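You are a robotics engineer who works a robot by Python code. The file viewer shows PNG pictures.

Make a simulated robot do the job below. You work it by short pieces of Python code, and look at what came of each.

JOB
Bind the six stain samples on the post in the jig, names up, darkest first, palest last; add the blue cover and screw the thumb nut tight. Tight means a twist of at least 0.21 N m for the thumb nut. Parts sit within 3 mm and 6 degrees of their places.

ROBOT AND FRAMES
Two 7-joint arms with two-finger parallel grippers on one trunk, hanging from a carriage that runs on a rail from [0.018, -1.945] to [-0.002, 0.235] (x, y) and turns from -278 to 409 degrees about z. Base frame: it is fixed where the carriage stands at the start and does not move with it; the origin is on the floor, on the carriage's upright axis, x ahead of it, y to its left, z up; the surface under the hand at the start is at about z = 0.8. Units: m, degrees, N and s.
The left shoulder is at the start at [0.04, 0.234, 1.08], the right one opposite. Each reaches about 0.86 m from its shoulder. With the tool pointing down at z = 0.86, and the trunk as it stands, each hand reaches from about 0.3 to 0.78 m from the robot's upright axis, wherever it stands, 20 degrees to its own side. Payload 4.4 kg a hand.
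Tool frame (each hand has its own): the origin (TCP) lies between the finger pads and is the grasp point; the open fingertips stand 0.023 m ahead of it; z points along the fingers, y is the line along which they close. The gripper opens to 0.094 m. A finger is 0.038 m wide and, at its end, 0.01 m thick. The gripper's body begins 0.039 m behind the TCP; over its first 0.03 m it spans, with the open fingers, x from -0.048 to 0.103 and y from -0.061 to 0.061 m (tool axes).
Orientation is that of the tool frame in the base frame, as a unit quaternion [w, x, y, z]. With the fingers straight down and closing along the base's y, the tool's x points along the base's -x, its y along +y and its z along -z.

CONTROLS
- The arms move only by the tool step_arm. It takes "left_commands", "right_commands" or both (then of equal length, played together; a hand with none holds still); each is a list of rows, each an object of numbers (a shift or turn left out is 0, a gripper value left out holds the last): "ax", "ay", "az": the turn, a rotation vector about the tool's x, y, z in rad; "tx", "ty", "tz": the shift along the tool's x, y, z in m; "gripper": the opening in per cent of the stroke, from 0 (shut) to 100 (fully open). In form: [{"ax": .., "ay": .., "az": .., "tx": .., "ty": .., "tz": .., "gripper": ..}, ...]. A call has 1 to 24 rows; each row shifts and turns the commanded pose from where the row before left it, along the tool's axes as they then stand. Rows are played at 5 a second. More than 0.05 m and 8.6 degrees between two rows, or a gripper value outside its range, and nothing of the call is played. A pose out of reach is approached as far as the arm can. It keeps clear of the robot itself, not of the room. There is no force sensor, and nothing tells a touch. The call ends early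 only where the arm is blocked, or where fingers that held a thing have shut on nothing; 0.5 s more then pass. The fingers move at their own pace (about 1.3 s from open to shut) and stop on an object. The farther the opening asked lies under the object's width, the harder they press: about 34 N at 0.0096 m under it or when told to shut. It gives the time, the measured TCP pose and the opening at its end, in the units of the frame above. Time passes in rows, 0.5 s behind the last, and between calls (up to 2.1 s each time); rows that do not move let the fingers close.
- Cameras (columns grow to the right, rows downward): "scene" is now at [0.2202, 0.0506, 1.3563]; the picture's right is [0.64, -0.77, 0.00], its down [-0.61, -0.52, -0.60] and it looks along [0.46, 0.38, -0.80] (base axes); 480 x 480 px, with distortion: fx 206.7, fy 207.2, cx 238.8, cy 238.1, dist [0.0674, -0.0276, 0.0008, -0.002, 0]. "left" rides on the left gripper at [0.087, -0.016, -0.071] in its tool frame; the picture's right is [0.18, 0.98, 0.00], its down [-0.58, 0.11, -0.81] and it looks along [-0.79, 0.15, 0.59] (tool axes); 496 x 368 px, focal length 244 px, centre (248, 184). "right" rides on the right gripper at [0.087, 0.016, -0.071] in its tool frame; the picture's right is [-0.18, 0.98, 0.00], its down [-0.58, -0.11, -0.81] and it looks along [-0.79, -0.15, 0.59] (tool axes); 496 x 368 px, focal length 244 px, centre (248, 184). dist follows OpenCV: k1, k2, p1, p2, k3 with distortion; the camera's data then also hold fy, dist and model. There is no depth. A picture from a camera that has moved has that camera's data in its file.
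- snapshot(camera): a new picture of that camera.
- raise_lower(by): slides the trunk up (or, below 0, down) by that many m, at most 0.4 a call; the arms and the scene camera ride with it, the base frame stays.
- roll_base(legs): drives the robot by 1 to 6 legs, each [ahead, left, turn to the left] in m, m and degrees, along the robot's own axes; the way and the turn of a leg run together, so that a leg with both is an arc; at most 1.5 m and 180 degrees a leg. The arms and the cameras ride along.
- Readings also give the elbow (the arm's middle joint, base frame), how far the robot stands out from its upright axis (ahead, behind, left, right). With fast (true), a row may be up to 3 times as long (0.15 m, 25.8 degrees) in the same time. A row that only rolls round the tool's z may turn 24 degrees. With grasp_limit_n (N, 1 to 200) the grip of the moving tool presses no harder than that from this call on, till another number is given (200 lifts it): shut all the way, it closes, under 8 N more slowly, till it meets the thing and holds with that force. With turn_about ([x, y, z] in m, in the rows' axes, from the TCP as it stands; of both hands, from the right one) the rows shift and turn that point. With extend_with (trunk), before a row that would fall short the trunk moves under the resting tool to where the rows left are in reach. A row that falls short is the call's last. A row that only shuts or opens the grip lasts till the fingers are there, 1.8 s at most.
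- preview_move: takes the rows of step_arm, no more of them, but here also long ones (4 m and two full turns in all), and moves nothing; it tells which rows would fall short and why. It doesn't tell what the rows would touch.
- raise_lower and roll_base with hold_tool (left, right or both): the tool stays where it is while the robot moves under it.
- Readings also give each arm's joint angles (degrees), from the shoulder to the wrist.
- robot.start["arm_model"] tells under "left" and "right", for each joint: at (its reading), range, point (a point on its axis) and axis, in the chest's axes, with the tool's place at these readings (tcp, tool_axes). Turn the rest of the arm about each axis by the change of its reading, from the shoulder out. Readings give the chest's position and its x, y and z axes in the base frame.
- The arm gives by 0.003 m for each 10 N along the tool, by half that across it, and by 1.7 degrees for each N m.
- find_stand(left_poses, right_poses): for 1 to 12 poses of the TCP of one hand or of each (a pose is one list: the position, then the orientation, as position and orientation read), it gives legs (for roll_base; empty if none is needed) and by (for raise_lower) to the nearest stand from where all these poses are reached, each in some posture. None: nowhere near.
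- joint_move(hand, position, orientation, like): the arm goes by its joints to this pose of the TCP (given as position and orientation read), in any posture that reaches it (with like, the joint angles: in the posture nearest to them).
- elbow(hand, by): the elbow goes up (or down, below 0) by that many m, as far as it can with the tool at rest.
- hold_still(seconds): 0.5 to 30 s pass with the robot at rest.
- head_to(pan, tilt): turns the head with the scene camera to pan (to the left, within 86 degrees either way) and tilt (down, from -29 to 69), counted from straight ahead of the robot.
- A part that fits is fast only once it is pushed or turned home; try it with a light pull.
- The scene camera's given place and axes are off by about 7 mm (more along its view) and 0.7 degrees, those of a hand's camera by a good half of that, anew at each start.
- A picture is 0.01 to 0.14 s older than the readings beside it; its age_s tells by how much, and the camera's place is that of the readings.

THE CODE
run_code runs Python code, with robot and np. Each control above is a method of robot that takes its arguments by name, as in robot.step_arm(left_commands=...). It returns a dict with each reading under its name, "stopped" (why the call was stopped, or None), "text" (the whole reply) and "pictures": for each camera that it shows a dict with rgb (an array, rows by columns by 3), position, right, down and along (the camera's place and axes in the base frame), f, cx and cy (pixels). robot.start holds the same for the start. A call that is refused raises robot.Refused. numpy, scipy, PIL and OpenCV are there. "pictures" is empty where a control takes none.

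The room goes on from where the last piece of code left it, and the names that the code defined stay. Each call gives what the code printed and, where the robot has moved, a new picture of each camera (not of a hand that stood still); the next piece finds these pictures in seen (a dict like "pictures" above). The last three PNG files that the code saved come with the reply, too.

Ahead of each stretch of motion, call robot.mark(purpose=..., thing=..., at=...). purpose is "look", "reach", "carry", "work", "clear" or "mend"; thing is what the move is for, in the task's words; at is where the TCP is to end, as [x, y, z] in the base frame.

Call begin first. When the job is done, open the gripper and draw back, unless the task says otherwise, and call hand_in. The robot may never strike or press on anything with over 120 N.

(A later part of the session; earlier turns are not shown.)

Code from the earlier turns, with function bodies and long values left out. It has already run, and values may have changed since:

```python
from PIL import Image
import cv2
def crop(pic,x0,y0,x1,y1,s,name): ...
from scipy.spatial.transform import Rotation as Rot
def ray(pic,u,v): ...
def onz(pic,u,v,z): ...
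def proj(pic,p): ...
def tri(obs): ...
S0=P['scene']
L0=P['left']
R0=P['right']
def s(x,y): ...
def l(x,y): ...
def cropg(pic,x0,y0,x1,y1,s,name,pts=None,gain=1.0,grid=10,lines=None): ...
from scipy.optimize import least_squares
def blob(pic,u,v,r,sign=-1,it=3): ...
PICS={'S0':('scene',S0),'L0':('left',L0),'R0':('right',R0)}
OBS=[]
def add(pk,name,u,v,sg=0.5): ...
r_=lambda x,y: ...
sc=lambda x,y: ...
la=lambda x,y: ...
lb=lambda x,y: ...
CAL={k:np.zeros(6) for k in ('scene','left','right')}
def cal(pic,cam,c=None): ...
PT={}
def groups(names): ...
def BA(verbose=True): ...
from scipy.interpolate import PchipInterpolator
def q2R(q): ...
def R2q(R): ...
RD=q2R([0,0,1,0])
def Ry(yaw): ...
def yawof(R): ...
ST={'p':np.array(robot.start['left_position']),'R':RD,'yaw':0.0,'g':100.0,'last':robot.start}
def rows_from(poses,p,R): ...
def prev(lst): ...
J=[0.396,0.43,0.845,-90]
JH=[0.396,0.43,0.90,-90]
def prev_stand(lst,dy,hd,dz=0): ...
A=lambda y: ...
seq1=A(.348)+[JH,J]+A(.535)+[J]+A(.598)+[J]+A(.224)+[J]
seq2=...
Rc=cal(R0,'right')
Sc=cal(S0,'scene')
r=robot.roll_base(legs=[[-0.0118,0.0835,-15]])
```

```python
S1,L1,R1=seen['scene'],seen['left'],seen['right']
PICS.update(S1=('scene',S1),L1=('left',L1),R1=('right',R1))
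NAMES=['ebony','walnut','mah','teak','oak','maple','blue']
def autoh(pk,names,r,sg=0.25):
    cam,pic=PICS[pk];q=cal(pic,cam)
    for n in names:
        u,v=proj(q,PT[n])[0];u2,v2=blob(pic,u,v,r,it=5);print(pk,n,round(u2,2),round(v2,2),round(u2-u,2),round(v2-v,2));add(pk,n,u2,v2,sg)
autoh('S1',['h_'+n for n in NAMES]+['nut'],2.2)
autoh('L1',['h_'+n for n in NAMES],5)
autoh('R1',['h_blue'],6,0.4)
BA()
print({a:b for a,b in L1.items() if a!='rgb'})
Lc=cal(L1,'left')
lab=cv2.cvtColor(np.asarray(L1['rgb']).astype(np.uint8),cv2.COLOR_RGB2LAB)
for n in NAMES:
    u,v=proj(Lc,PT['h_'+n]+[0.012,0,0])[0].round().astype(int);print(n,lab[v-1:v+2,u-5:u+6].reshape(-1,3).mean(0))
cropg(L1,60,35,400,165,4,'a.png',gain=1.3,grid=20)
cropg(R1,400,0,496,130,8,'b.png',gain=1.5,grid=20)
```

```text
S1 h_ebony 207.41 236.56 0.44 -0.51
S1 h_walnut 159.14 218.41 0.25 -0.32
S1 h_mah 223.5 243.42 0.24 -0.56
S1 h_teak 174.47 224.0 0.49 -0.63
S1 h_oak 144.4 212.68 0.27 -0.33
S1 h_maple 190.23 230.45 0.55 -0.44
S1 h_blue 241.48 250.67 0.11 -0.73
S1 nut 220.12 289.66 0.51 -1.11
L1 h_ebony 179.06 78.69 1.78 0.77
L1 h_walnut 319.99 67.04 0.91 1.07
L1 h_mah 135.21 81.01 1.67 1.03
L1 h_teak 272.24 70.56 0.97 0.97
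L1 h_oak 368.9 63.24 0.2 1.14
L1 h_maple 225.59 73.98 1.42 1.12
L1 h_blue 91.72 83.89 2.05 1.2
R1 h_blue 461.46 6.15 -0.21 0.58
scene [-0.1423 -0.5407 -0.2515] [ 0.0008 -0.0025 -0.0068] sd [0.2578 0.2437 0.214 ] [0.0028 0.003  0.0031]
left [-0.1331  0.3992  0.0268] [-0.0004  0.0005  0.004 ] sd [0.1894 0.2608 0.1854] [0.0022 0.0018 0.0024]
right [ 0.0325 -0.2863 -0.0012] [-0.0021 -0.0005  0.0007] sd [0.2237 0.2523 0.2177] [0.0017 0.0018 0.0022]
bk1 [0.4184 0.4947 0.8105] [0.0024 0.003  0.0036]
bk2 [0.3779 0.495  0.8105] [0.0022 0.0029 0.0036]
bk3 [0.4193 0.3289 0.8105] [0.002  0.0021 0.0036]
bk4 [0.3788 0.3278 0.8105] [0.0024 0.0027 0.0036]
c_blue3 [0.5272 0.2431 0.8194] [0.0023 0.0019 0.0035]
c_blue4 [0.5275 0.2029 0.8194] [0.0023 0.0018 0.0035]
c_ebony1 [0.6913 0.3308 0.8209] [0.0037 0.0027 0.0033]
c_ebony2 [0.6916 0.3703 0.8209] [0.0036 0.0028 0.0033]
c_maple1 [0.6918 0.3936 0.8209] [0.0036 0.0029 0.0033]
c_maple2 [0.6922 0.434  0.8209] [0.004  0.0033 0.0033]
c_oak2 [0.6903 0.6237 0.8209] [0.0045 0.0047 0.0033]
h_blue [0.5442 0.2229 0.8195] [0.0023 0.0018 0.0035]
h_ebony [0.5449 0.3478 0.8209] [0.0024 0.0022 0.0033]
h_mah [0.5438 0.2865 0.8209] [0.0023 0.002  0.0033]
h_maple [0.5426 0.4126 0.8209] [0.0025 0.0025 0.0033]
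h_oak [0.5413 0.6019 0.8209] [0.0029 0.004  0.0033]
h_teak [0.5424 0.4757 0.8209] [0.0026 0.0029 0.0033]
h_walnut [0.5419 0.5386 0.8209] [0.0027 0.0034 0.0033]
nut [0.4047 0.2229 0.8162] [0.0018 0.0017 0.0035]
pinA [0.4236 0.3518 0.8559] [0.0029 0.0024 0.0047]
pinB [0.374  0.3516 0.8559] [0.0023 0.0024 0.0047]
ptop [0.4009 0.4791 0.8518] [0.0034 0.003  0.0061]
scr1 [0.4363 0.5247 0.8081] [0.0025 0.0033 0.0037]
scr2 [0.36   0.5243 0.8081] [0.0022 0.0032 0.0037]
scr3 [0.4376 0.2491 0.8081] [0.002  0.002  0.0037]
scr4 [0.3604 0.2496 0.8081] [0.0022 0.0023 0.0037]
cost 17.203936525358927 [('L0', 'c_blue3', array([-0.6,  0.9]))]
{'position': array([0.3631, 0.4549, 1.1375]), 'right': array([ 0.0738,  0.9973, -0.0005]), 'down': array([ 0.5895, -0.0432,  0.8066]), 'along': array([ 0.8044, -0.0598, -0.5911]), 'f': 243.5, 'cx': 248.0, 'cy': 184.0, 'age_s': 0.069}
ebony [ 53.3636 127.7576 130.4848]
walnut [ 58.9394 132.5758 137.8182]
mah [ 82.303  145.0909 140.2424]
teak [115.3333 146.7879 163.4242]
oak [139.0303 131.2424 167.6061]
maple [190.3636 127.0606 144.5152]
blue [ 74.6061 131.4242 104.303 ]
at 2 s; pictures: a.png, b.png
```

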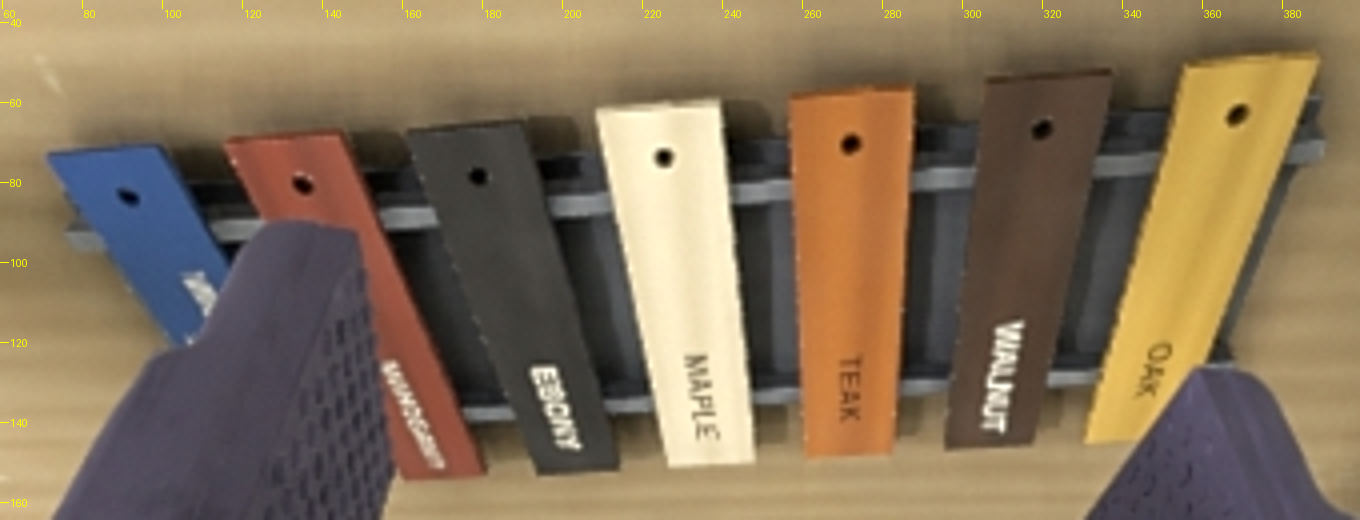

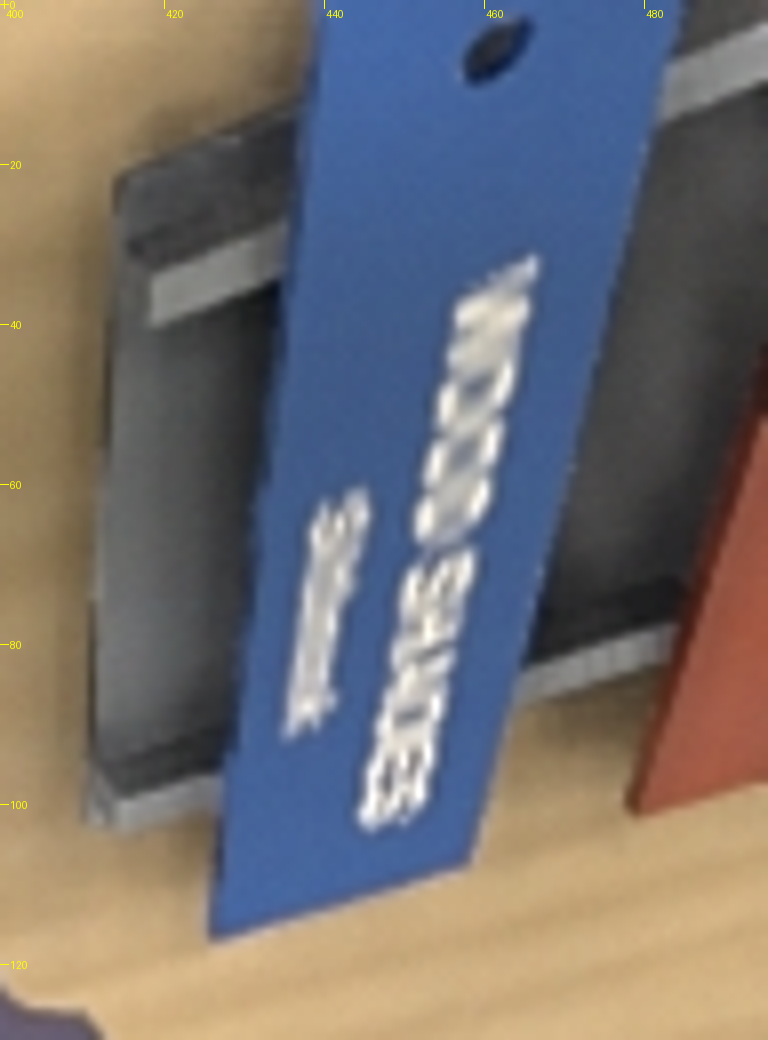

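```python
ST.update(p=np.array([0.4511,0.4475,1.0667]),yaw=-14.85,R=Ry(-14.85))
LOG=[]
def path(wps,v=0.16,w=36.0,minrows=2):
    # wps: [x,y,z,yaw]; smooth curve with eased speed
    W=np.array([list(ST['p'])+[ST['yaw']]]+[list(x) for x in wps],float)
    seg=np.maximum(np.linalg.norm(np.diff(W[:,:3],axis=0),axis=1)/v,np.abs(np.diff(W[:,3]))/w)+1e-6
    T=np.r_[0,np.cumsum(seg)];f=PchipInterpolator(T,W,axis=0)
    n=max(minrows,int(np.ceil(T[-1]/0.2))+2)
    sp=np.minimum(1,np.minimum(np.arange(n)+1,n-np.arange(n))/3.0)
    return f(np.cumsum(sp)/sp.sum()*T[-1])
def play(poses,**kw):
    # poses: (x,y,z,yaw,g)
    for i in range(0,len(poses),24):
        ch=poses[i:i+24]
        rows=rows_from([(np.array(c[:3],float),Ry(c[3]),c[4]) for c in ch],ST['p'],ST['R'])
        r=robot.step_arm(left_commands=rows,**kw)
        c=ch[-1];ST.update(p=np.array(c[:3],float),yaw=float(c[3]),R=Ry(c[3]),last=r)
        gs=[c[4] for c in ch if c[4] is not None]
        if gs:ST['g']=gs[-1]
        Rm=q2R(r['left_orientation'])
        print('t',r['t'],'cmd',ST['p'],round(ST['yaw'],2),'err mm',np.round((np.array(r['left_position'])-ST['p'])*1e3,1),'deg',np.round(np.degrees((Rm*ST['R'].inv()).as_rotvec()),2),'w',r['left_grip_width'],'j',r['left_joint angles'],'elb',r['left_elbow'],'stop',r['stopped'])
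        LOG.append((ST['p'].copy(),ST['yaw'],r))
        if r['stopped']:
            print(r['text']);raise RuntimeError('stopped')
    return r
def go(wps,g=None,v=0.16,w=36.0,gfrac=0.6,**kw):
    Q=path(wps,v,w);n=len(Q);g0=ST['g']
    return play([tuple(q)+((None if g is None else g0+(g-g0)*min(1,(i+1)/(gfrac*n))),) for i,q in enumerate(Q)],**kw)
def tcp_of(pic):
    M=np.stack([pic['right'],pic['down'],pic['along']],1)
    Rt=Rot.from_matrix(M@MT.T)
    return pic['position']-Rt.apply([0.087,-0.016,-0.071]),Rt
MT=RD.as_matrix().T@np.stack([L0['right'],L0['down'],L0['along']],1)
robot.mark(purpose="reach",thing="ebony stain sample",at=[0.592,0.348,0.84])
r=go([[0.556,0.352,0.905,0]],g=60)
print(r['text']);print(r['pictures'].keys())
if 'left' in r['pictures']:print(tcp_of(r['pictures']['left'])[0])
```

```text
t 4.3 cmd [0.556 0.352 0.905] 0.0 err mm [-2.1 -0.1  1.9] deg [ 0.    0.   -0.23] w 0.056 j [-42.9, 125.1, 22.8, 108.9, 108.2, -59.3, 48.4] elb [0.3426, 0.5464, 1.2261] stop None
t: 4.3
left_position: [0.5539, 0.3519, 0.9069]
left_orientation: [0.0, 0.002, 1.0, 0.0]
left_grip_width: 0.056
left_joint angles: [-42.9, 125.1, 22.8, 108.9, 108.2, -59.3, 48.4]
left_elbow: [0.3426, 0.5464, 1.2261]
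right_position: [0.4458, 0.0327, 1.0441]
right_orientation: [0.0, 0.13, 0.992, 0.0]
right_grip_width: 0.0941
right_joint angles: [86.3, 3.8, -64.8, 95.5, 88.5, -115.2, 90.6]
right_elbow: [0.3422, -0.2444, 1.0686]
left joints allow a turn about the tool's z of: [220.0, -140.0]
trunk travel left (down, up): [-0.217, 0.553]
robot x, y, heading: [-0.0017, 0.0839, -14.8]
stands out: [0.524, 0.094, 0.618, 0.306]
chest position: [-0.001, 0.0848, 1.0802]
chest axes: [[0.9663, -0.2573, -0.0001], [0.2573, 0.9663, 0.0001], [0.0, -0.0001, 1.0]]
head pan, tilt: [40.1, 53.3]
dict_keys([])
at 4 s; pictures: scene, left
```

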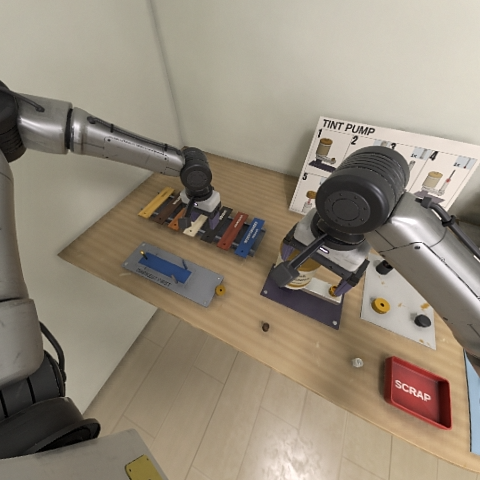

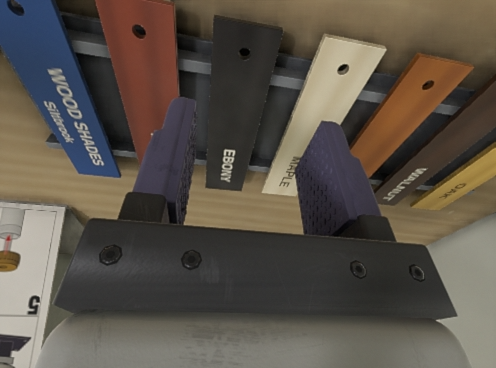

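```python
L2=seen['left'];S2=seen['scene']
print(tcp_of(L2)[0],yawof(tcp_of(L2)[1]))
sn=robot.snapshot(camera='left');print(sn['text']);print(tcp_of(sn['pictures']['left'])[0])
PICS.update(L2=('left',L2))
autoh('L2',['h_'+n for n in ['ebony','mah','maple','teak']],10,0.3)
BA()
cropg(L2,160,0,400,200,5,'a.png',gain=1.8,grid=20)
```

```text
[0.5547 0.3531 0.9058] -0.07128618684213109
taken
[0.5547 0.3531 0.9058]
L2 h_ebony 244.19 52.13 3.28 -1.45
L2 h_mah 138.76 31.16 2.47 -0.45
L2 h_maple 342.62 68.33 3.13 -0.41
L2 h_teak 427.46 84.81 3.51 -0.02
scene [-0.1574 -0.6089 -0.3504] [ 0.0005 -0.0025 -0.0056] sd [0.254  0.2305 0.1796] [0.0027 0.003  0.0027]
left [-0.0999  0.5657 -0.0227] [-0.0025  0.0003  0.0029] sd [0.1305 0.1153 0.1546] [0.0015 0.0016 0.0021]
right [ 0.0537 -0.195  -0.0251] [-0.0018 -0.0006 -0.0001] sd [0.2228 0.2245 0.2138] [0.0016 0.0018 0.0021]
bk1 [0.4165 0.4929 0.8129] [0.0019 0.0016 0.0027]
bk2 [0.3763 0.4932 0.8129] [0.0018 0.0016 0.0027]
bk3 [0.4179 0.3282 0.8129] [0.0017 0.0015 0.0027]
bk4 [0.3775 0.327  0.8129] [0.0022 0.0023 0.0027]
c_blue3 [0.5254 0.2432 0.8214] [0.0017 0.0014 0.0024]
c_blue4 [0.5258 0.2033 0.8214] [0.0017 0.0014 0.0024]
c_ebony1 [0.6885 0.3307 0.8229] [0.0025 0.002  0.0022]
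c_ebony2 [0.6887 0.37   0.8229] [0.0022 0.0018 0.0022]
c_maple1 [0.6888 0.3932 0.823 ] [0.0022 0.0018 0.0022]
c_maple2 [0.6889 0.4334 0.8229] [0.0028 0.0021 0.0022]
c_oak2 [0.6866 0.622  0.8229] [0.0032 0.0023 0.0022]
h_blue [0.5424 0.2232 0.8215] [0.0016 0.0013 0.0024]
h_ebony [0.5423 0.3474 0.8229] [0.0015 0.0014 0.0022]
h_mah [0.5419 0.2865 0.823 ] [0.0015 0.0013 0.0022]
h_maple [0.5403 0.4116 0.8229] [0.0016 0.0014 0.0022]
h_oak [0.5386 0.6    0.823 ] [0.0019 0.0016 0.0022]
h_teak [0.5401 0.4745 0.823 ] [0.0016 0.0015 0.0022]
h_walnut [0.5393 0.537  0.823 ] [0.0018 0.0015 0.0022]
nut [0.4036 0.2228 0.8184] [0.0016 0.0014 0.0025]
pinA [0.422  0.351  0.8581] [0.0026 0.0019 0.0042]
pinB [0.3728 0.3507 0.8581] [0.0021 0.0019 0.0042]
ptop [0.3992 0.4774 0.854 ] [0.0031 0.002  0.0057]
scr1 [0.4344 0.5229 0.8104] [0.002  0.0017 0.0027]
scr2 [0.3585 0.5222 0.8104] [0.0018 0.0016 0.0027]
scr3 [0.4363 0.249  0.8104] [0.0017 0.0017 0.0027]
scr4 [0.3594 0.2493 0.8104] [0.0021 0.0021 0.0027]
cost 19.73940718748338 [('L0', 'c_blue3', array([-0.6,  0.9]))]
at 4 s; pictures: a.png
```

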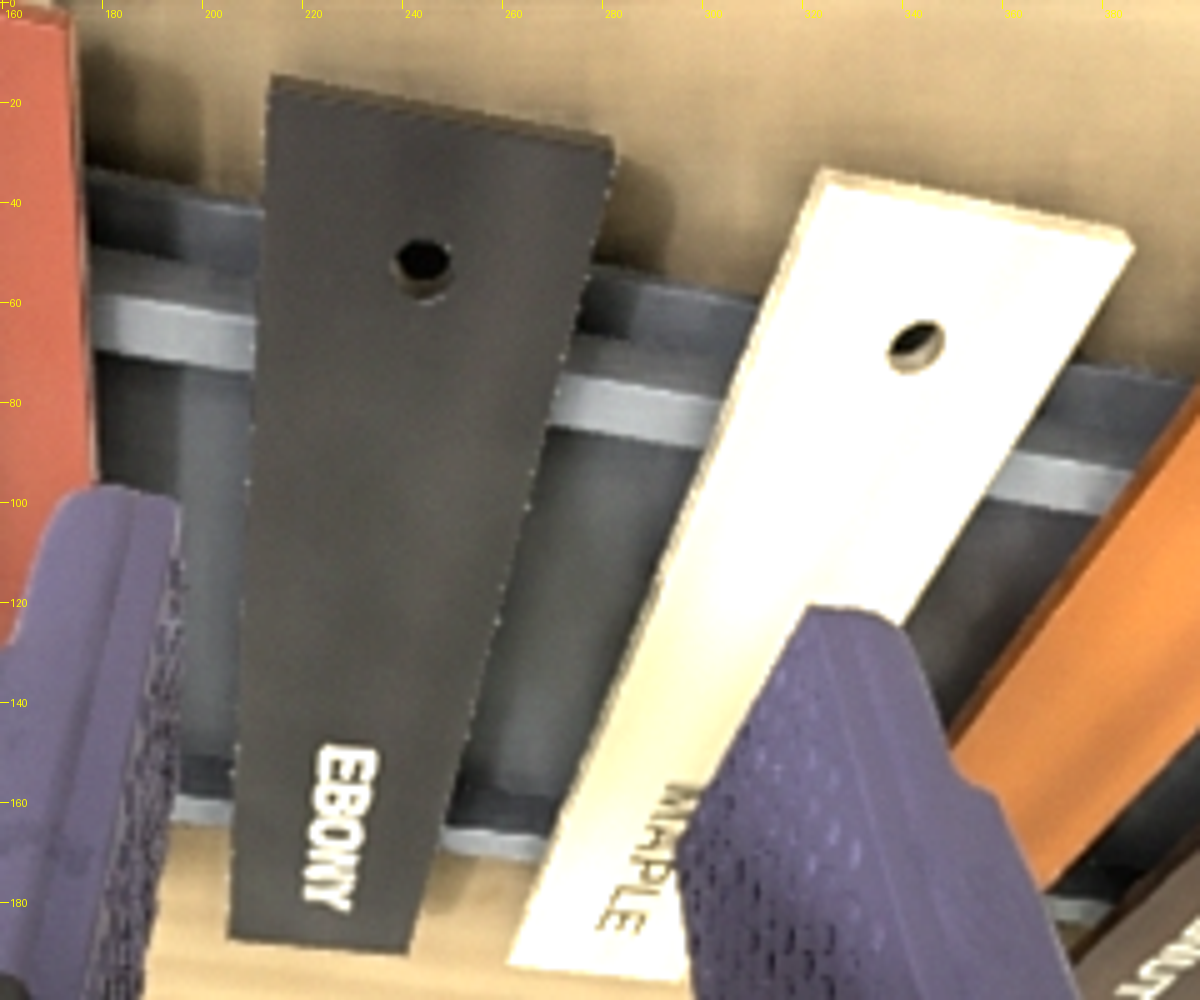

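```python
def toolcam():
    pic=dict(L0);pic['position']=np.array([0.087,-0.016,-0.071]);pic['right'],pic['down'],pic['along']=MT.T
    return cal(pic,'left')
TC=toolcam()
def ony(pic,u,v,y):
    o,d=ray(pic,u,v);return o+d*(y-o[1])/d[1]
def fingerlines(w):
    return [proj(TC,[[0.019,sg*w/2,-0.02],[0.019,sg*w/2,0.023],[-0.019,sg*w/2,0.023],[-0.019,sg*w/2,-0.02]]) for sg in(1,-1)]
cropg(L2,110,85,400,250,5,'a.png',gain=1.6,grid=20,lines=fingerlines(0.056))
a=cropg(L0,70,80,180,230,6,None,gain=1.6,grid=20,lines=fingerlines(0.094));b=cropg(L0,310,100,430,250,6,None,gain=1.6,grid=20,lines=fingerlines(0.094))
def side(ims,name):
    im=Image.new('RGB',(sum(i.width for i in ims),max(i.height for i in ims)));x=0
    for i in ims: im.paste(i,(x,0));x+=i.width
    im.save(name)
side([a,b],'b.png')
side([cropg(L2,90,0,190,70,7,None,gain=1.6),cropg(L2,390,40,490,110,7,None,gain=1.6)],'c.png')
print(onz(TC,321.1,120.3,0.023),onz(TC,195.1,99.1,0.023))
```

```text
[0.0165 0.0311 0.023 ] [ 0.0171 -0.0279  0.023 ]
at 4 s; pictures: a.png, b.png, c.png
```

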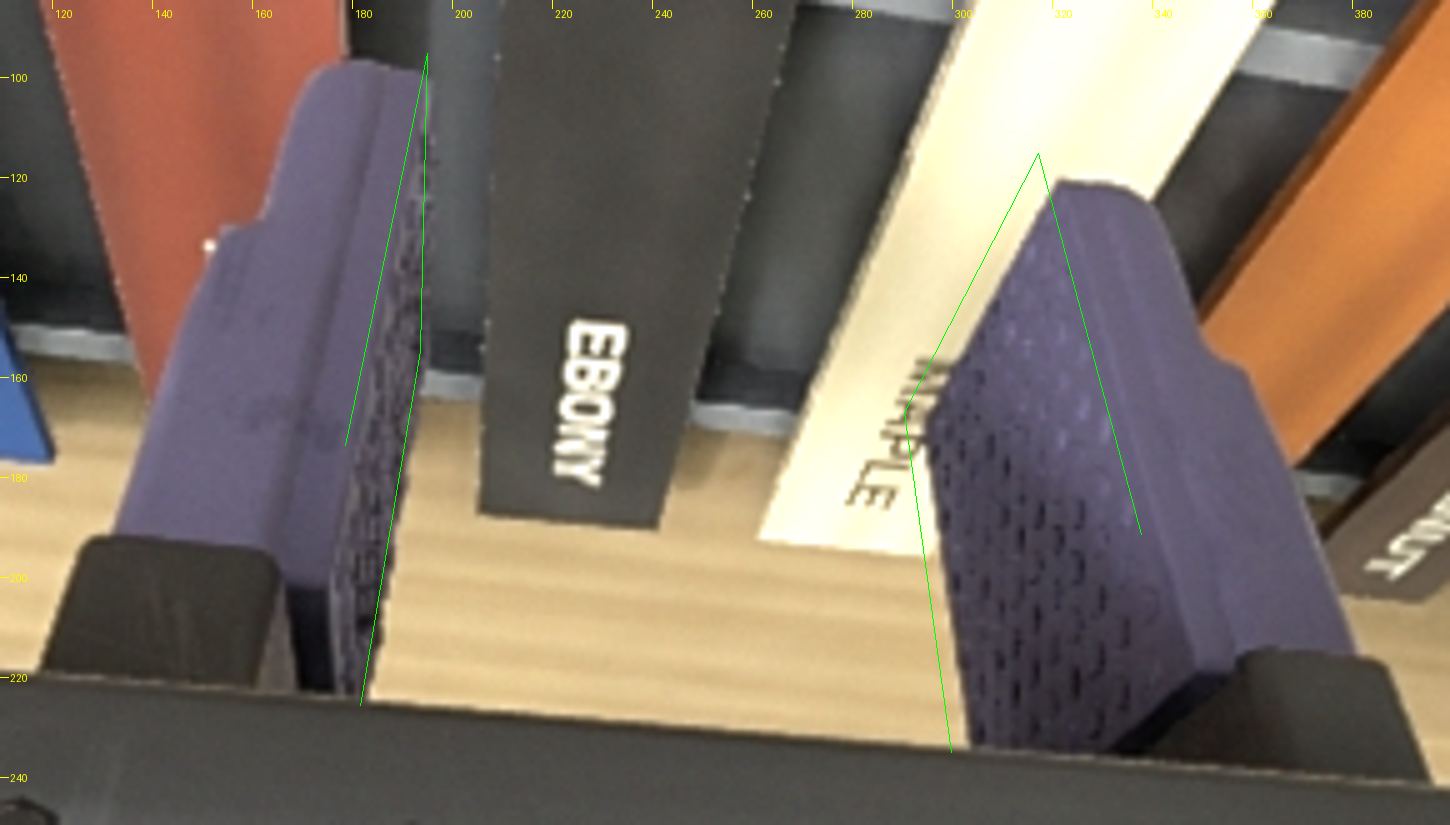

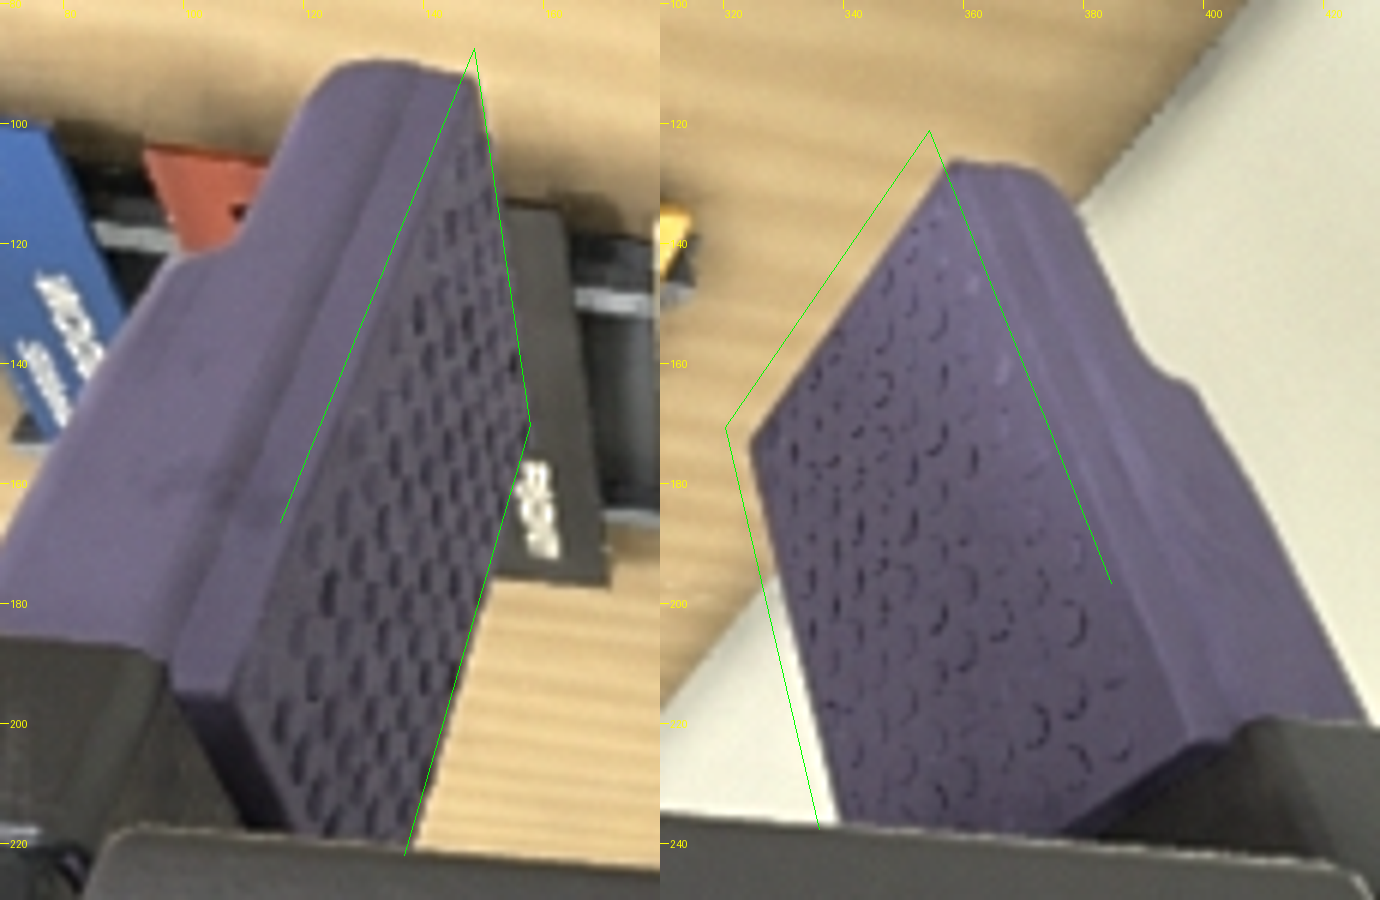

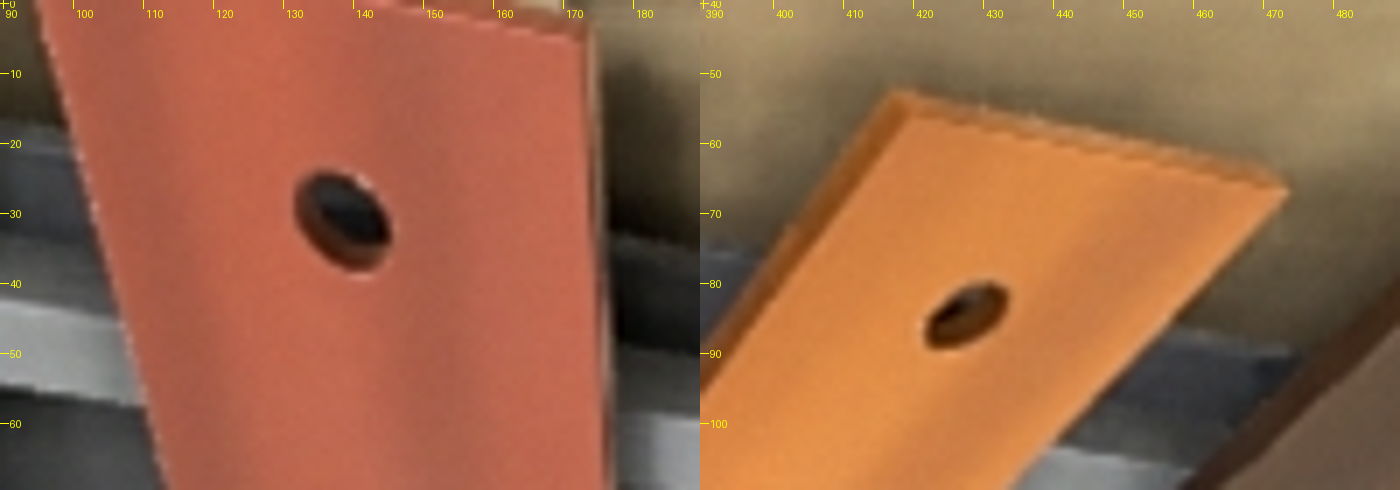

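```python
FING=[(1,1,.0939,358.2,126.3,.6),(-1,1,.0939,324.5,173.2,.6),(1,-1,.0939,148.5,92.2,.6),(-1,-1,.0939,157.5,152.8,1.5),(1,1,.056,321.1,120.7,.6),(-1,1,.056,294.7,170.1,.6),(1,-1,.056,195.1,99.1,.6)]
FP=np.array([0.018,0,0.0225]);EP={}
def setobs(pk,n,u,v,sg=.4):
    OBS[:]=[o for o in OBS if not(o[0]==pk and o[1]==n)];add(pk,n,u,v,sg)
setobs('L2','h_ebony',243.9,53.3,.3);setobs('L2','h_maple',342.9,68.9,.3);setobs('L2','h_mah',343/7+89.5,221/7-.5,.3);setobs('L2','h_teak',266/7+389.5,316/7+39.5,.3)
c2=lambda x,y:(x/5+159.5,y/5-.5);c1=lambda x,y:(x/4+59.5,y/4+34.5)
setobs('L2','c_ebony1',*c2(228,939));setobs('L2','c_ebony2',*c2(409,956));setobs('L2','c_ebony4',*c2(269,92),.6);setobs('L2','c_ebony3',*c2(618,156),.6);setobs('L2','c_maple3',*c2(1135,245))
setobs('L1','c_ebony1',*c1(536,476));setobs('L1','c_ebony2',*c1(618,470));setobs('L1','c_ebony4',*c1(407,134),.6);setobs('L1','c_ebony3',*c1(525,123),.6);setobs('L1','c_maple3',*c1(720,101),.6);setobs('L1','c_maple1',*c1(668,466));setobs('L1','c_maple2',*c1(755,461))
def BA(show=None):
    global FP,TC
    names=sorted({o[1] for o in OBS});pk=sorted({o[0] for o in OBS})
    for n in names:
        if n not in PT:
            o=[x for x in OBS if x[1]==n][0];PT[n]=onz(PICS[o[0]][1],o[2],o[3],0.815)
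    cams=list(CAL)
    x0=np.concatenate([CAL[c] for c in cams]+[PT[n] for n in names]+[np.zeros(6*len(pk)),FP])
    N=18+3*len(names)
    tp=dict(L0);tp['position']=np.array([0.087,-0.016,-0.071]);tp['right'],tp['down'],tp['along']=MT.T
    def res(x,det=False):
        C={c:x[6*i:6*i+6] for i,c in enumerate(cams)}
        Q={n:x[18+3*i:21+3*i] for i,n in enumerate(names)}
        r=[];dd=[]
        for j,k in enumerate(pk):
            cam,pic=PICS[k];e=x[N+6*j:N+6*j+6];q=cal(pic,cam,C[cam]+e)
            ob=[o for o in OBS if o[0]==k]
            uv=proj(q,[Q[o[1]] for o in ob])
            for o,w in zip(ob,uv):
                r+=list((w-o[2:4])/o[4]);dd.append((k,o[1],w-o[2:4]))
            r+=list(e[:3]/0.001)+list(e[3:]/0.0004)
        for c in cams:
            k=1 if c=='scene' else .55
            r+=list(C[c][:3]/(np.radians(.5)*k))+list(C[c][3:]/(np.array([.004,.004,.006])*k))
        for g in groups(names):
            if g:
                z=np.array([Q[n][2] for n in g]);r+=list((z-z.mean())/0.0002)
        a,b,zt=x[-3:];q=cal(tp,'left',C['left'])
        for sx,sy,w,u,v,sg in FING:
            e=proj(q,[sx*a,sy*(w/2+b),zt])[0]-[u,v];r+=list(e/sg);dd.append(('F',(sx,sy,w),e))
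        r+=[(a-.018)/.0015,b/.001,(zt-.0225)/.0007]
        return dd if det else np.array(r)
    so=least_squares(res,x0,loss='soft_l1',f_scale=2,x_scale=1e-3)
    x=so.x;cov=np.linalg.pinv(so.jac.T@so.jac);sd=np.sqrt(np.diag(cov));FP=x[-3:]
    for i,c in enumerate(cams):
        CAL[c]=x[6*i:6*i+6]
        print(c,np.degrees(CAL[c][:3]),CAL[c][3:],'sd',np.degrees(sd[6*i:6*i+3]),sd[6*i+3:6*i+6])
    for i,n in enumerate(names):
        PT[n]=x[18+3*i:21+3*i]
        if show is None or n.startswith(show):print(n,PT[n],sd[18+3*i:21+3*i])
    for j,k in enumerate(pk):EP[k]=x[N+6*j:N+6*j+6]
    TC=toolcam()
    print('FP',FP,'cost',so.cost,[ (a,b,np.round(c,1)) for a,b,c in res(x,True) if np.linalg.norm(c)>1])
BA()
for k,e in EP.items():print(k,np.degrees(e[:3]),e[3:])
q=cal(L2,'left',CAL['left']+EP['L2'])
def onx(pic,u,v,x):
    o,d=ray(pic,u,v);return o+d*(x-o[0])/d[0]
print('thick',onx(q,*c2(270,74),PT['c_ebony4'][0]),onx(q,*c2(612,137),PT['c_ebony3'][0]))
z=PT['h_ebony'][2]
print('hole',onz(q,*c2(391,266),z),onz(q,*c2(454,272),z))
print('rail',onz(q,*c2(640,388),z-.004),onz(q,*c2(630,438),z-.004))
```

```text
scene [-0.2312 -0.6342 -0.3764] [ 0.0015 -0.002  -0.0047] sd [0.2503 0.2235 0.1626] [0.0026 0.0029 0.0024]
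left [-0.0615  0.5786 -0.0697] [-0.0036 -0.001   0.0035] sd [0.1243 0.124  0.1121] [0.0003 0.0006 0.0012]
right [ 0.0253 -0.1927 -0.1379] [-0.0024 -0.0012  0.0006] sd [0.2157 0.199  0.2064] [0.0016 0.0016 0.0019]
bk1 [0.4162 0.4917 0.8117] [0.0014 0.0009 0.0021]
bk2 [0.376  0.4919 0.8117] [0.0012 0.0009 0.0021]
bk3 [0.4177 0.3271 0.8117] [0.0013 0.0009 0.0021]
bk4 [0.3774 0.3259 0.8117] [0.0019 0.0019 0.0021]
c_blue3 [0.5252 0.2422 0.8202] [0.0012 0.0009 0.0015]
c_blue4 [0.5257 0.2023 0.8202] [0.0013 0.0009 0.0015]
c_ebony1 [0.6891 0.3302 0.8217] [0.0014 0.0007 0.0013]
c_ebony2 [0.6883 0.3693 0.8217] [0.0014 0.0007 0.0013]
c_ebony3 [0.5258 0.3661 0.8216] [0.001  0.0006 0.0013]
c_ebony4 [0.5268 0.3266 0.8216] [0.001  0.0006 0.0013]
c_maple1 [0.6876 0.3918 0.8217] [0.0015 0.0009 0.0013]
c_maple2 [0.6871 0.4319 0.8217] [0.0016 0.0009 0.0013]
c_maple3 [0.5234 0.4304 0.8216] [0.001  0.0006 0.0013]
c_oak2 [0.6858 0.6208 0.8217] [0.0027 0.0019 0.0013]
h_blue [0.5422 0.2222 0.8203] [0.0011 0.0007 0.0014]
h_ebony [0.5424 0.3463 0.8216] [0.001  0.0005 0.0013]
h_mah [0.5415 0.2854 0.8217] [0.001  0.0006 0.0013]
h_maple [0.54   0.4107 0.8217] [0.001  0.0005 0.0013]
h_oak [0.5381 0.5988 0.8217] [0.0012 0.0008 0.0013]
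h_teak [0.5395 0.4733 0.8216] [0.001  0.0006 0.0013]
h_walnut [0.5389 0.5359 0.8217] [0.0011 0.0007 0.0013]
nut [0.4035 0.2218 0.8172] [0.0011 0.0009 0.0017]
pinA [0.4218 0.3499 0.8568] [0.0023 0.0014 0.0038]
pinB [0.3727 0.3495 0.8568] [0.0017 0.0014 0.0038]
ptop [0.399  0.4762 0.8527] [0.0028 0.0015 0.0054]
scr1 [0.434  0.5216 0.8092] [0.0014 0.001  0.0021]
scr2 [0.3582 0.5209 0.8092] [0.0012 0.001  0.0021]
scr3 [0.4362 0.248  0.8092] [0.0013 0.0012 0.002 ]
scr4 [0.3594 0.2483 0.8092] [0.0018 0.0018 0.0021]
FP [0.0183 0.0008 0.0223] cost 26.3314462244558 [('L0', 'c_blue3', array([-0.7,  0.9])), ('L1', 'c_maple3', array([-0.5,  0.9]))]
L0 [-0.0218  0.0418 -0.0047] [0.0002 0.0001 0.0002]
L1 [-0.006  -0.0115  0.0024] [-0.0002  0.0001 -0.0001]
L2 [ 0.0176 -0.0072  0.014 ] [ 0.     -0.0001 -0.0001]
R0 [ 0.0114 -0.0128 -0.0186] [-0.0001 -0.0001 -0.    ]
R1 [-0.0103  0.0049  0.0126] [0.0001 0.0001 0.    ]
S0 [ 0.0183  0.0086 -0.0116] [ 0.0001 -0.0001  0.    ]
S1 [-0.0214 -0.0157  0.0069] [-0.0001  0.0001 -0.0001]
thick [0.5268 0.3263 0.8171] [0.5258 0.3657 0.8169]
hole [0.5428 0.3426 0.8216] [0.542  0.3502 0.8216]
rail [0.5543 0.3786 0.8176] [0.5617 0.3796 0.8176]
at 4 s; pictures: none, as the robot has not moved
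```

```python
r=go([[0.5895,0.3472,0.868,1.2],[0.5903,0.3470,0.8380,1.2]],g=56,v=0.10)
```

```text
t 6.0 cmd [0.5903 0.347  0.838 ] 1.2 err mm [-1.9 -0.3 -0.2] deg [ 0.11  0.12 -0.28] w 0.0531 j [-56.4, 129.7, 25.5, 100.0, 108.7, -51.7, 46.8] elb [0.3882, 0.511, 1.1947] stop None
at 6 s; pictures: scene, left
```

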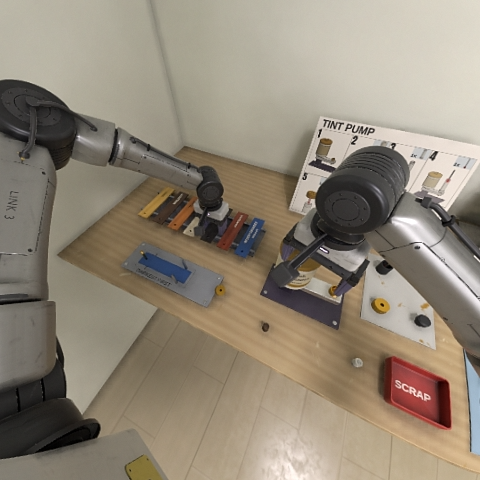

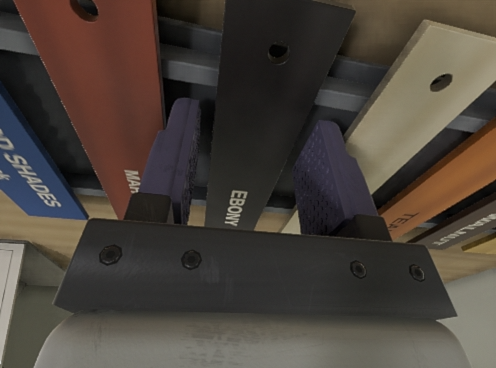

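```python
from scipy.ndimage import map_coordinates,gaussian_filter
from scipy.optimize import minimize
L3=seen['left'];PICS['L3']=('left',L3)
print(tcp_of(L3)[0],np.degrees((tcp_of(L3)[1]*RD.inv()).as_rotvec()))
def circ(c,r,n=48):
    t=np.linspace(0,2*np.pi,n+1);return np.asarray(c)+r*np.stack([np.cos(t),np.sin(t),0*t],1)
q=cal(L3,'left')
ls=[proj(q,circ(PT[n],0.0038)) for n in('h_ebony','h_maple')]+[proj(q,[PT['c_ebony%d'%i] for i in(1,2,3,4,1)])]
cropg(L3,180,0,496,140,5,'a.png',gain=2.2,grid=20,lines=ls)
side([cropg(L3,250,25,310,85,12,None,gain=3.5),cropg(L3,410,55,470,115,12,None,gain=1.4)],'b.png')
```

```text
[0.5887 0.3482 0.8389] [0.0575 0.2033 0.9502]
at 6 s; pictures: a.png, b.png
```

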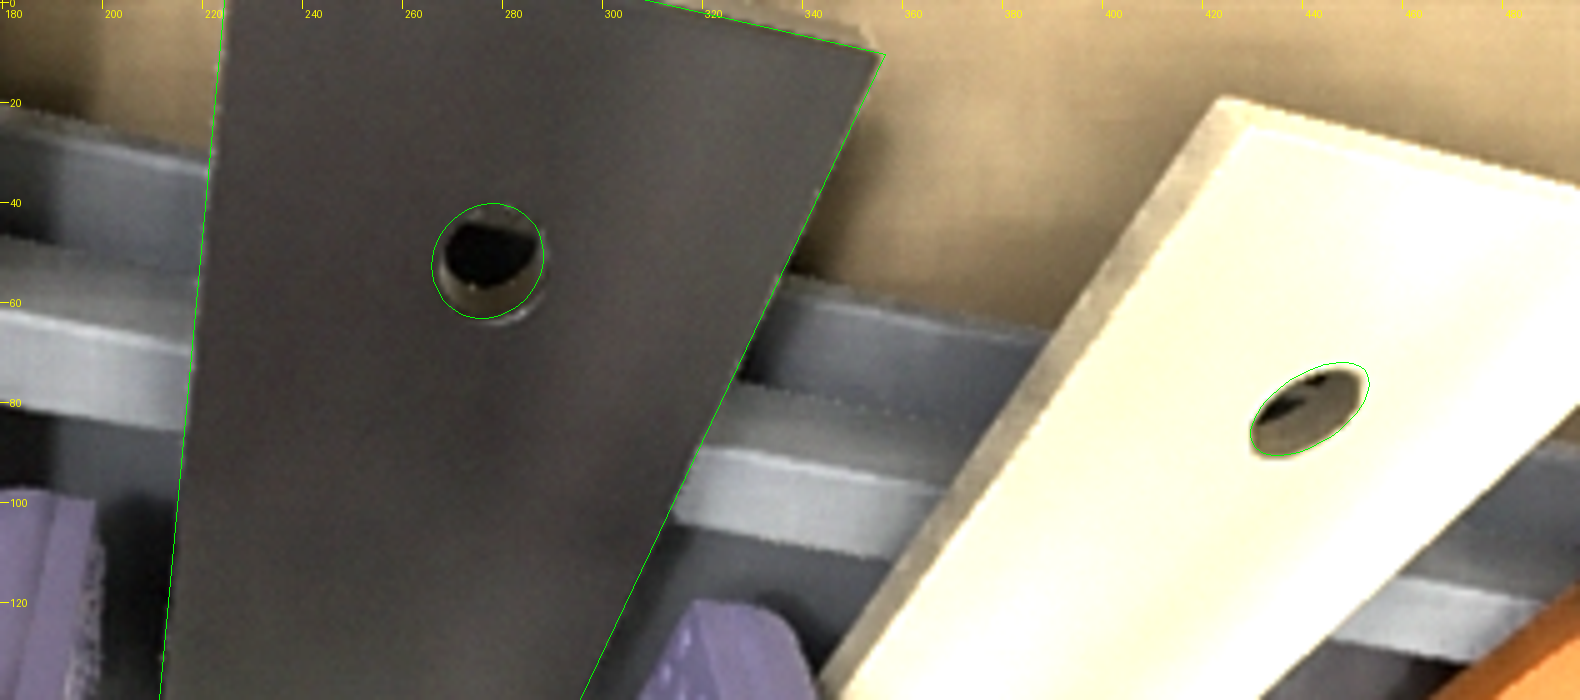

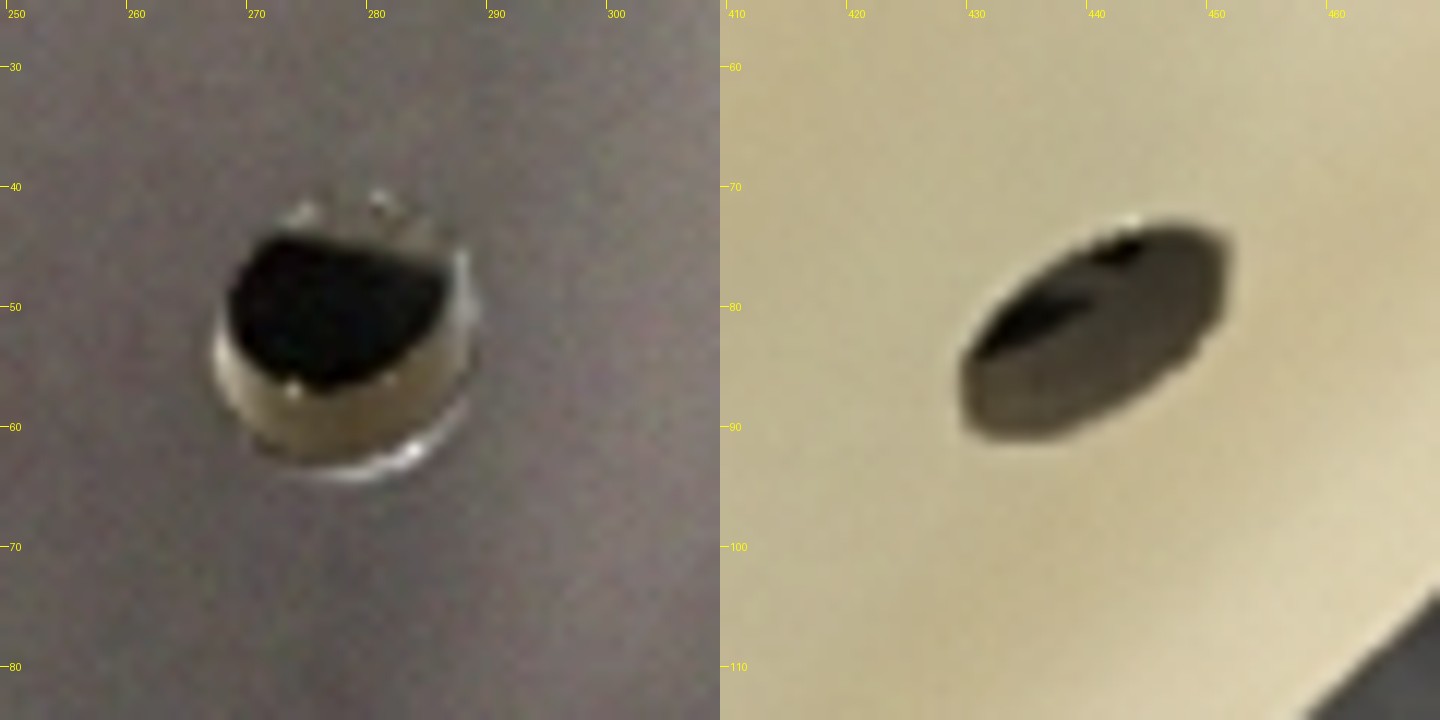

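```python
setobs('L3','h_ebony',345/12+249.5,334/12+24.5,.3);setobs('L3','h_maple',374/12+409.5,330/12+54.5,.3);setobs('L3','c_ebony3',880/5+179.5,54/5-.5,.6)
robot.mark(purpose="reach",thing="ebony stain sample",at=list(ST['p']))
def grip(g,**kw): return play([tuple(ST['p'])+(ST['yaw'],g)],**kw)
r=grip(0,grasp_limit_n=20)
L4=robot.snapshot(camera='left')['pictures']['left']
cropg(L4,150,0,400,240,4,'a.png',gain=2.2,grid=20)
assert 0.034<r['left_grip_width']<0.043
robot.mark(purpose="carry",thing="ebony stain sample",at=[0.397,0.43,0.835])
r=go([[0.587,0.348,0.865,0],[0.545,0.38,0.897,-30],[0.465,0.44,0.897,-85]],v=0.16,w=40)
```

```text
t 7.3 cmd [0.5903 0.347  0.838 ] 1.2 err mm [-1.7 -0.5  0. ] deg [-0.    0.11 -0.28] w 0.0394 j [-56.4, 129.7, 25.5, 100.0, 108.7, -51.7, 46.8] elb [0.3882, 0.511, 1.1947] stop None
Traceback (most recent call last):
  File "code15", line 10, in <module>
    r=go([[0.587,0.348,0.865,0],[0.545,0.38,0.897,-30],[0.465,0.44,0.897,-85]],v=0.16,w=40)
  File "code9", line 29, in go
    return play([tuple(q)+((None if g is None else g0+(g-g0)*min(1,(i+1)/(gfrac*n))),) for i,q in enumerate(Q)],**kw)
  File "code9", line 17, in play
    r=robot.step_arm(left_commands=rows,**kw)
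Refused: row 5 steps farther than a row can; nothing moved
at 7 s; pictures: scene, left, a.png
```

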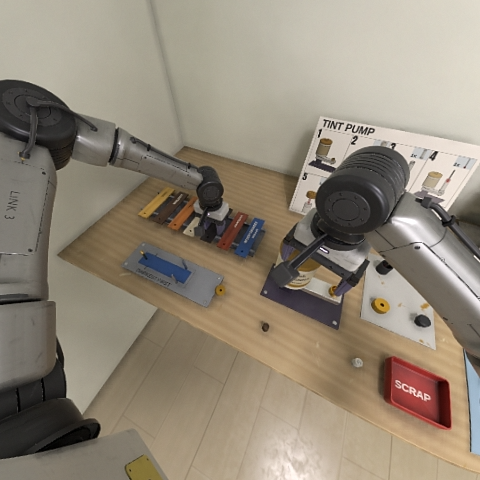

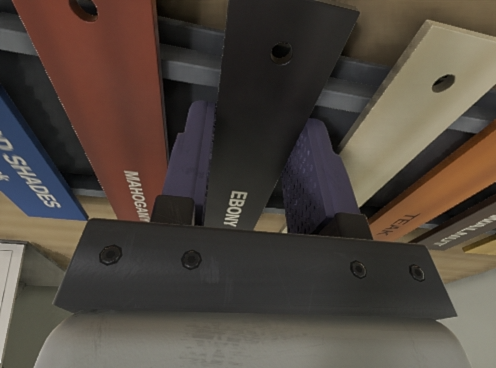

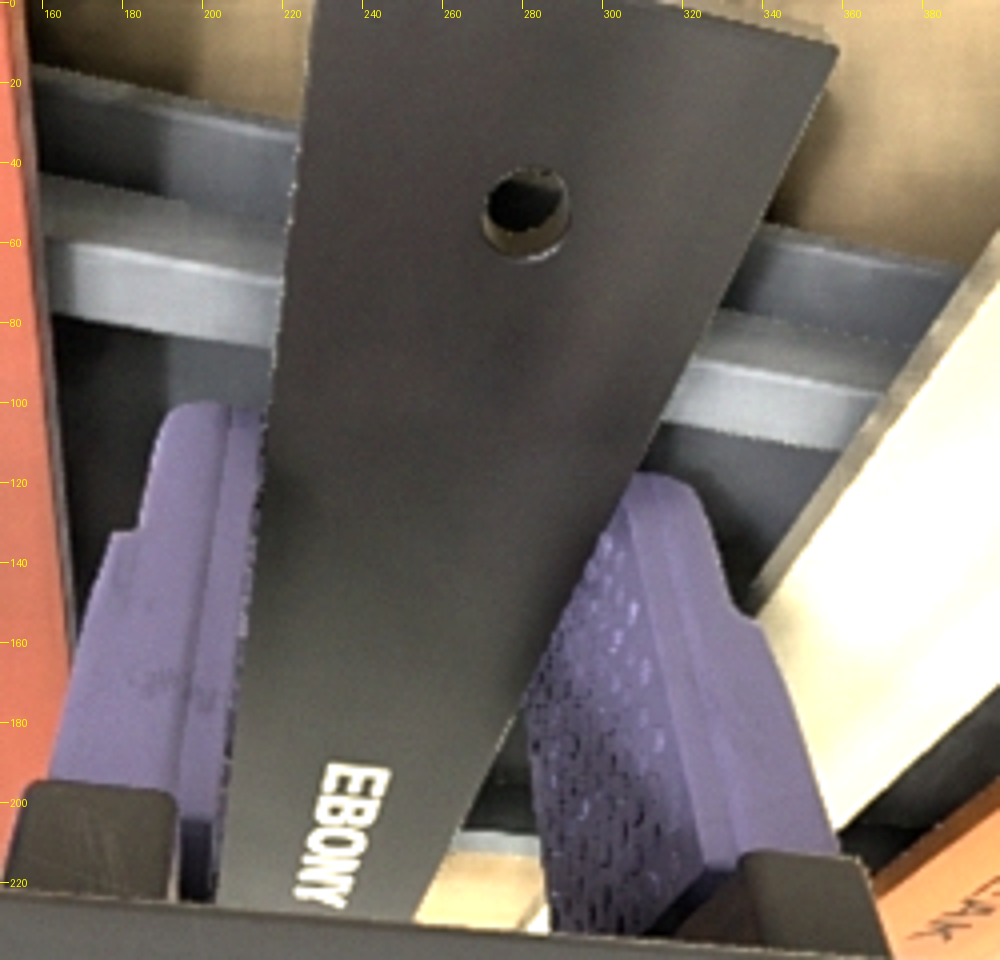

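```python
def path(wps,v=0.16,w=41.0,minrows=2):
    W=np.array([list(ST['p'])+[ST['yaw']]]+[list(x) for x in wps],float)
    dur=lambda X:np.maximum(np.linalg.norm(np.diff(X[:,:3],axis=0),axis=1)/v,np.abs(np.diff(X[:,3]))/w)+1e-9
    T=np.r_[0,np.cumsum(dur(W))];f=PchipInterpolator(T,W,axis=0)
    tt=np.linspace(0,T[-1],600);S=np.r_[0,np.cumsum(dur(f(tt)))]
    n=minrows
    while True:
        sp=np.minimum(1,np.minimum(np.arange(n)+1,n-np.arange(n))/2.5)
        if sp.sum()*0.2>=S[-1]:break
        n+=1
    return f(np.interp(np.cumsum(sp)/sp.sum()*S[-1],S,tt))
r=go([[0.587,0.348,0.865,0],[0.545,0.38,0.897,-30],[0.465,0.44,0.897,-85]],v=0.16,w=41)
```

```text
t 10.4 cmd [0.465 0.44  0.897] -85.0 err mm [-2.1 -0.8  1.4] deg [-0.25  0.07 -0.13] w 0.0394 j [-16.5, 86.6, 14.9, 122.9, 86.6, -90.3, -38.2] elb [0.2193, 0.656, 1.0578] stop None
at 10 s; pictures: scene, left
```

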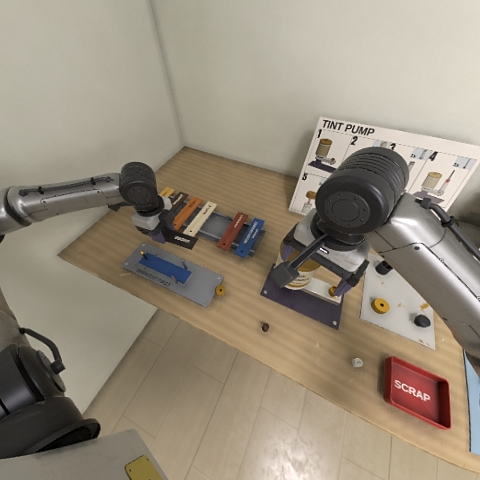

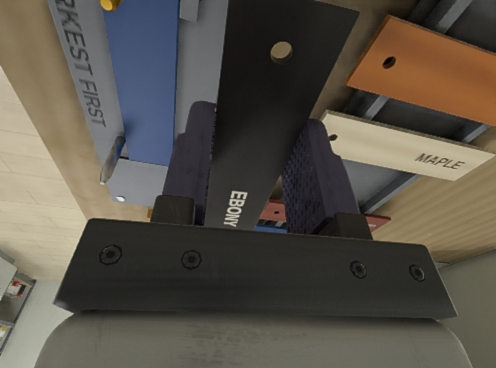

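```python
L5=seen['left'];PICS['L5']=('left',L5)
def pose(pic):
    p,R=tcp_of(pic);print('camTCP',p,'minus cmd',np.round((p-ST['p'])*1e3,1),np.round(np.degrees((R*ST['R'].inv()).as_rotvec()),2))
pose(L5)
q=cal(L5,'left');pp=proj(q,[PT[n] for n in ('ptop','pinA','pinB','bk3','bk4','scr4','h_teak','h_maple','h_mah','nut')]);print(pp)
cropg(L5,70,0,230,230,5,'a.png',gain=1.4,grid=20,pts=pp)
side([cropg(L5,85,0,135,40,12,None,gain=1.4,pts=pp),cropg(L5,370,45,410,85,12,None,gain=1.4,pts=pp),cropg(L5,315,120,355,160,12,None,gain=1.4,pts=pp)],'b.png')
```

```text
camTCP [0.4635 0.439  0.8965] minus cmd [-1.5 -1.  -0.5] [-0.14  0.05 -0.15]
[[116.4891  -3.2336]
 [169.2873 193.6071]
 [101.3159 184.0602]
 [173.0409 166.8687]
 [128.7134 160.1602]
 [119.928  198.2677]
 [390.6821  62.3009]
 [333.5729 137.9594]
 [277.1883 213.1174]
 [157.9568 219.3414]]
at 10 s; pictures: a.png, b.png
```

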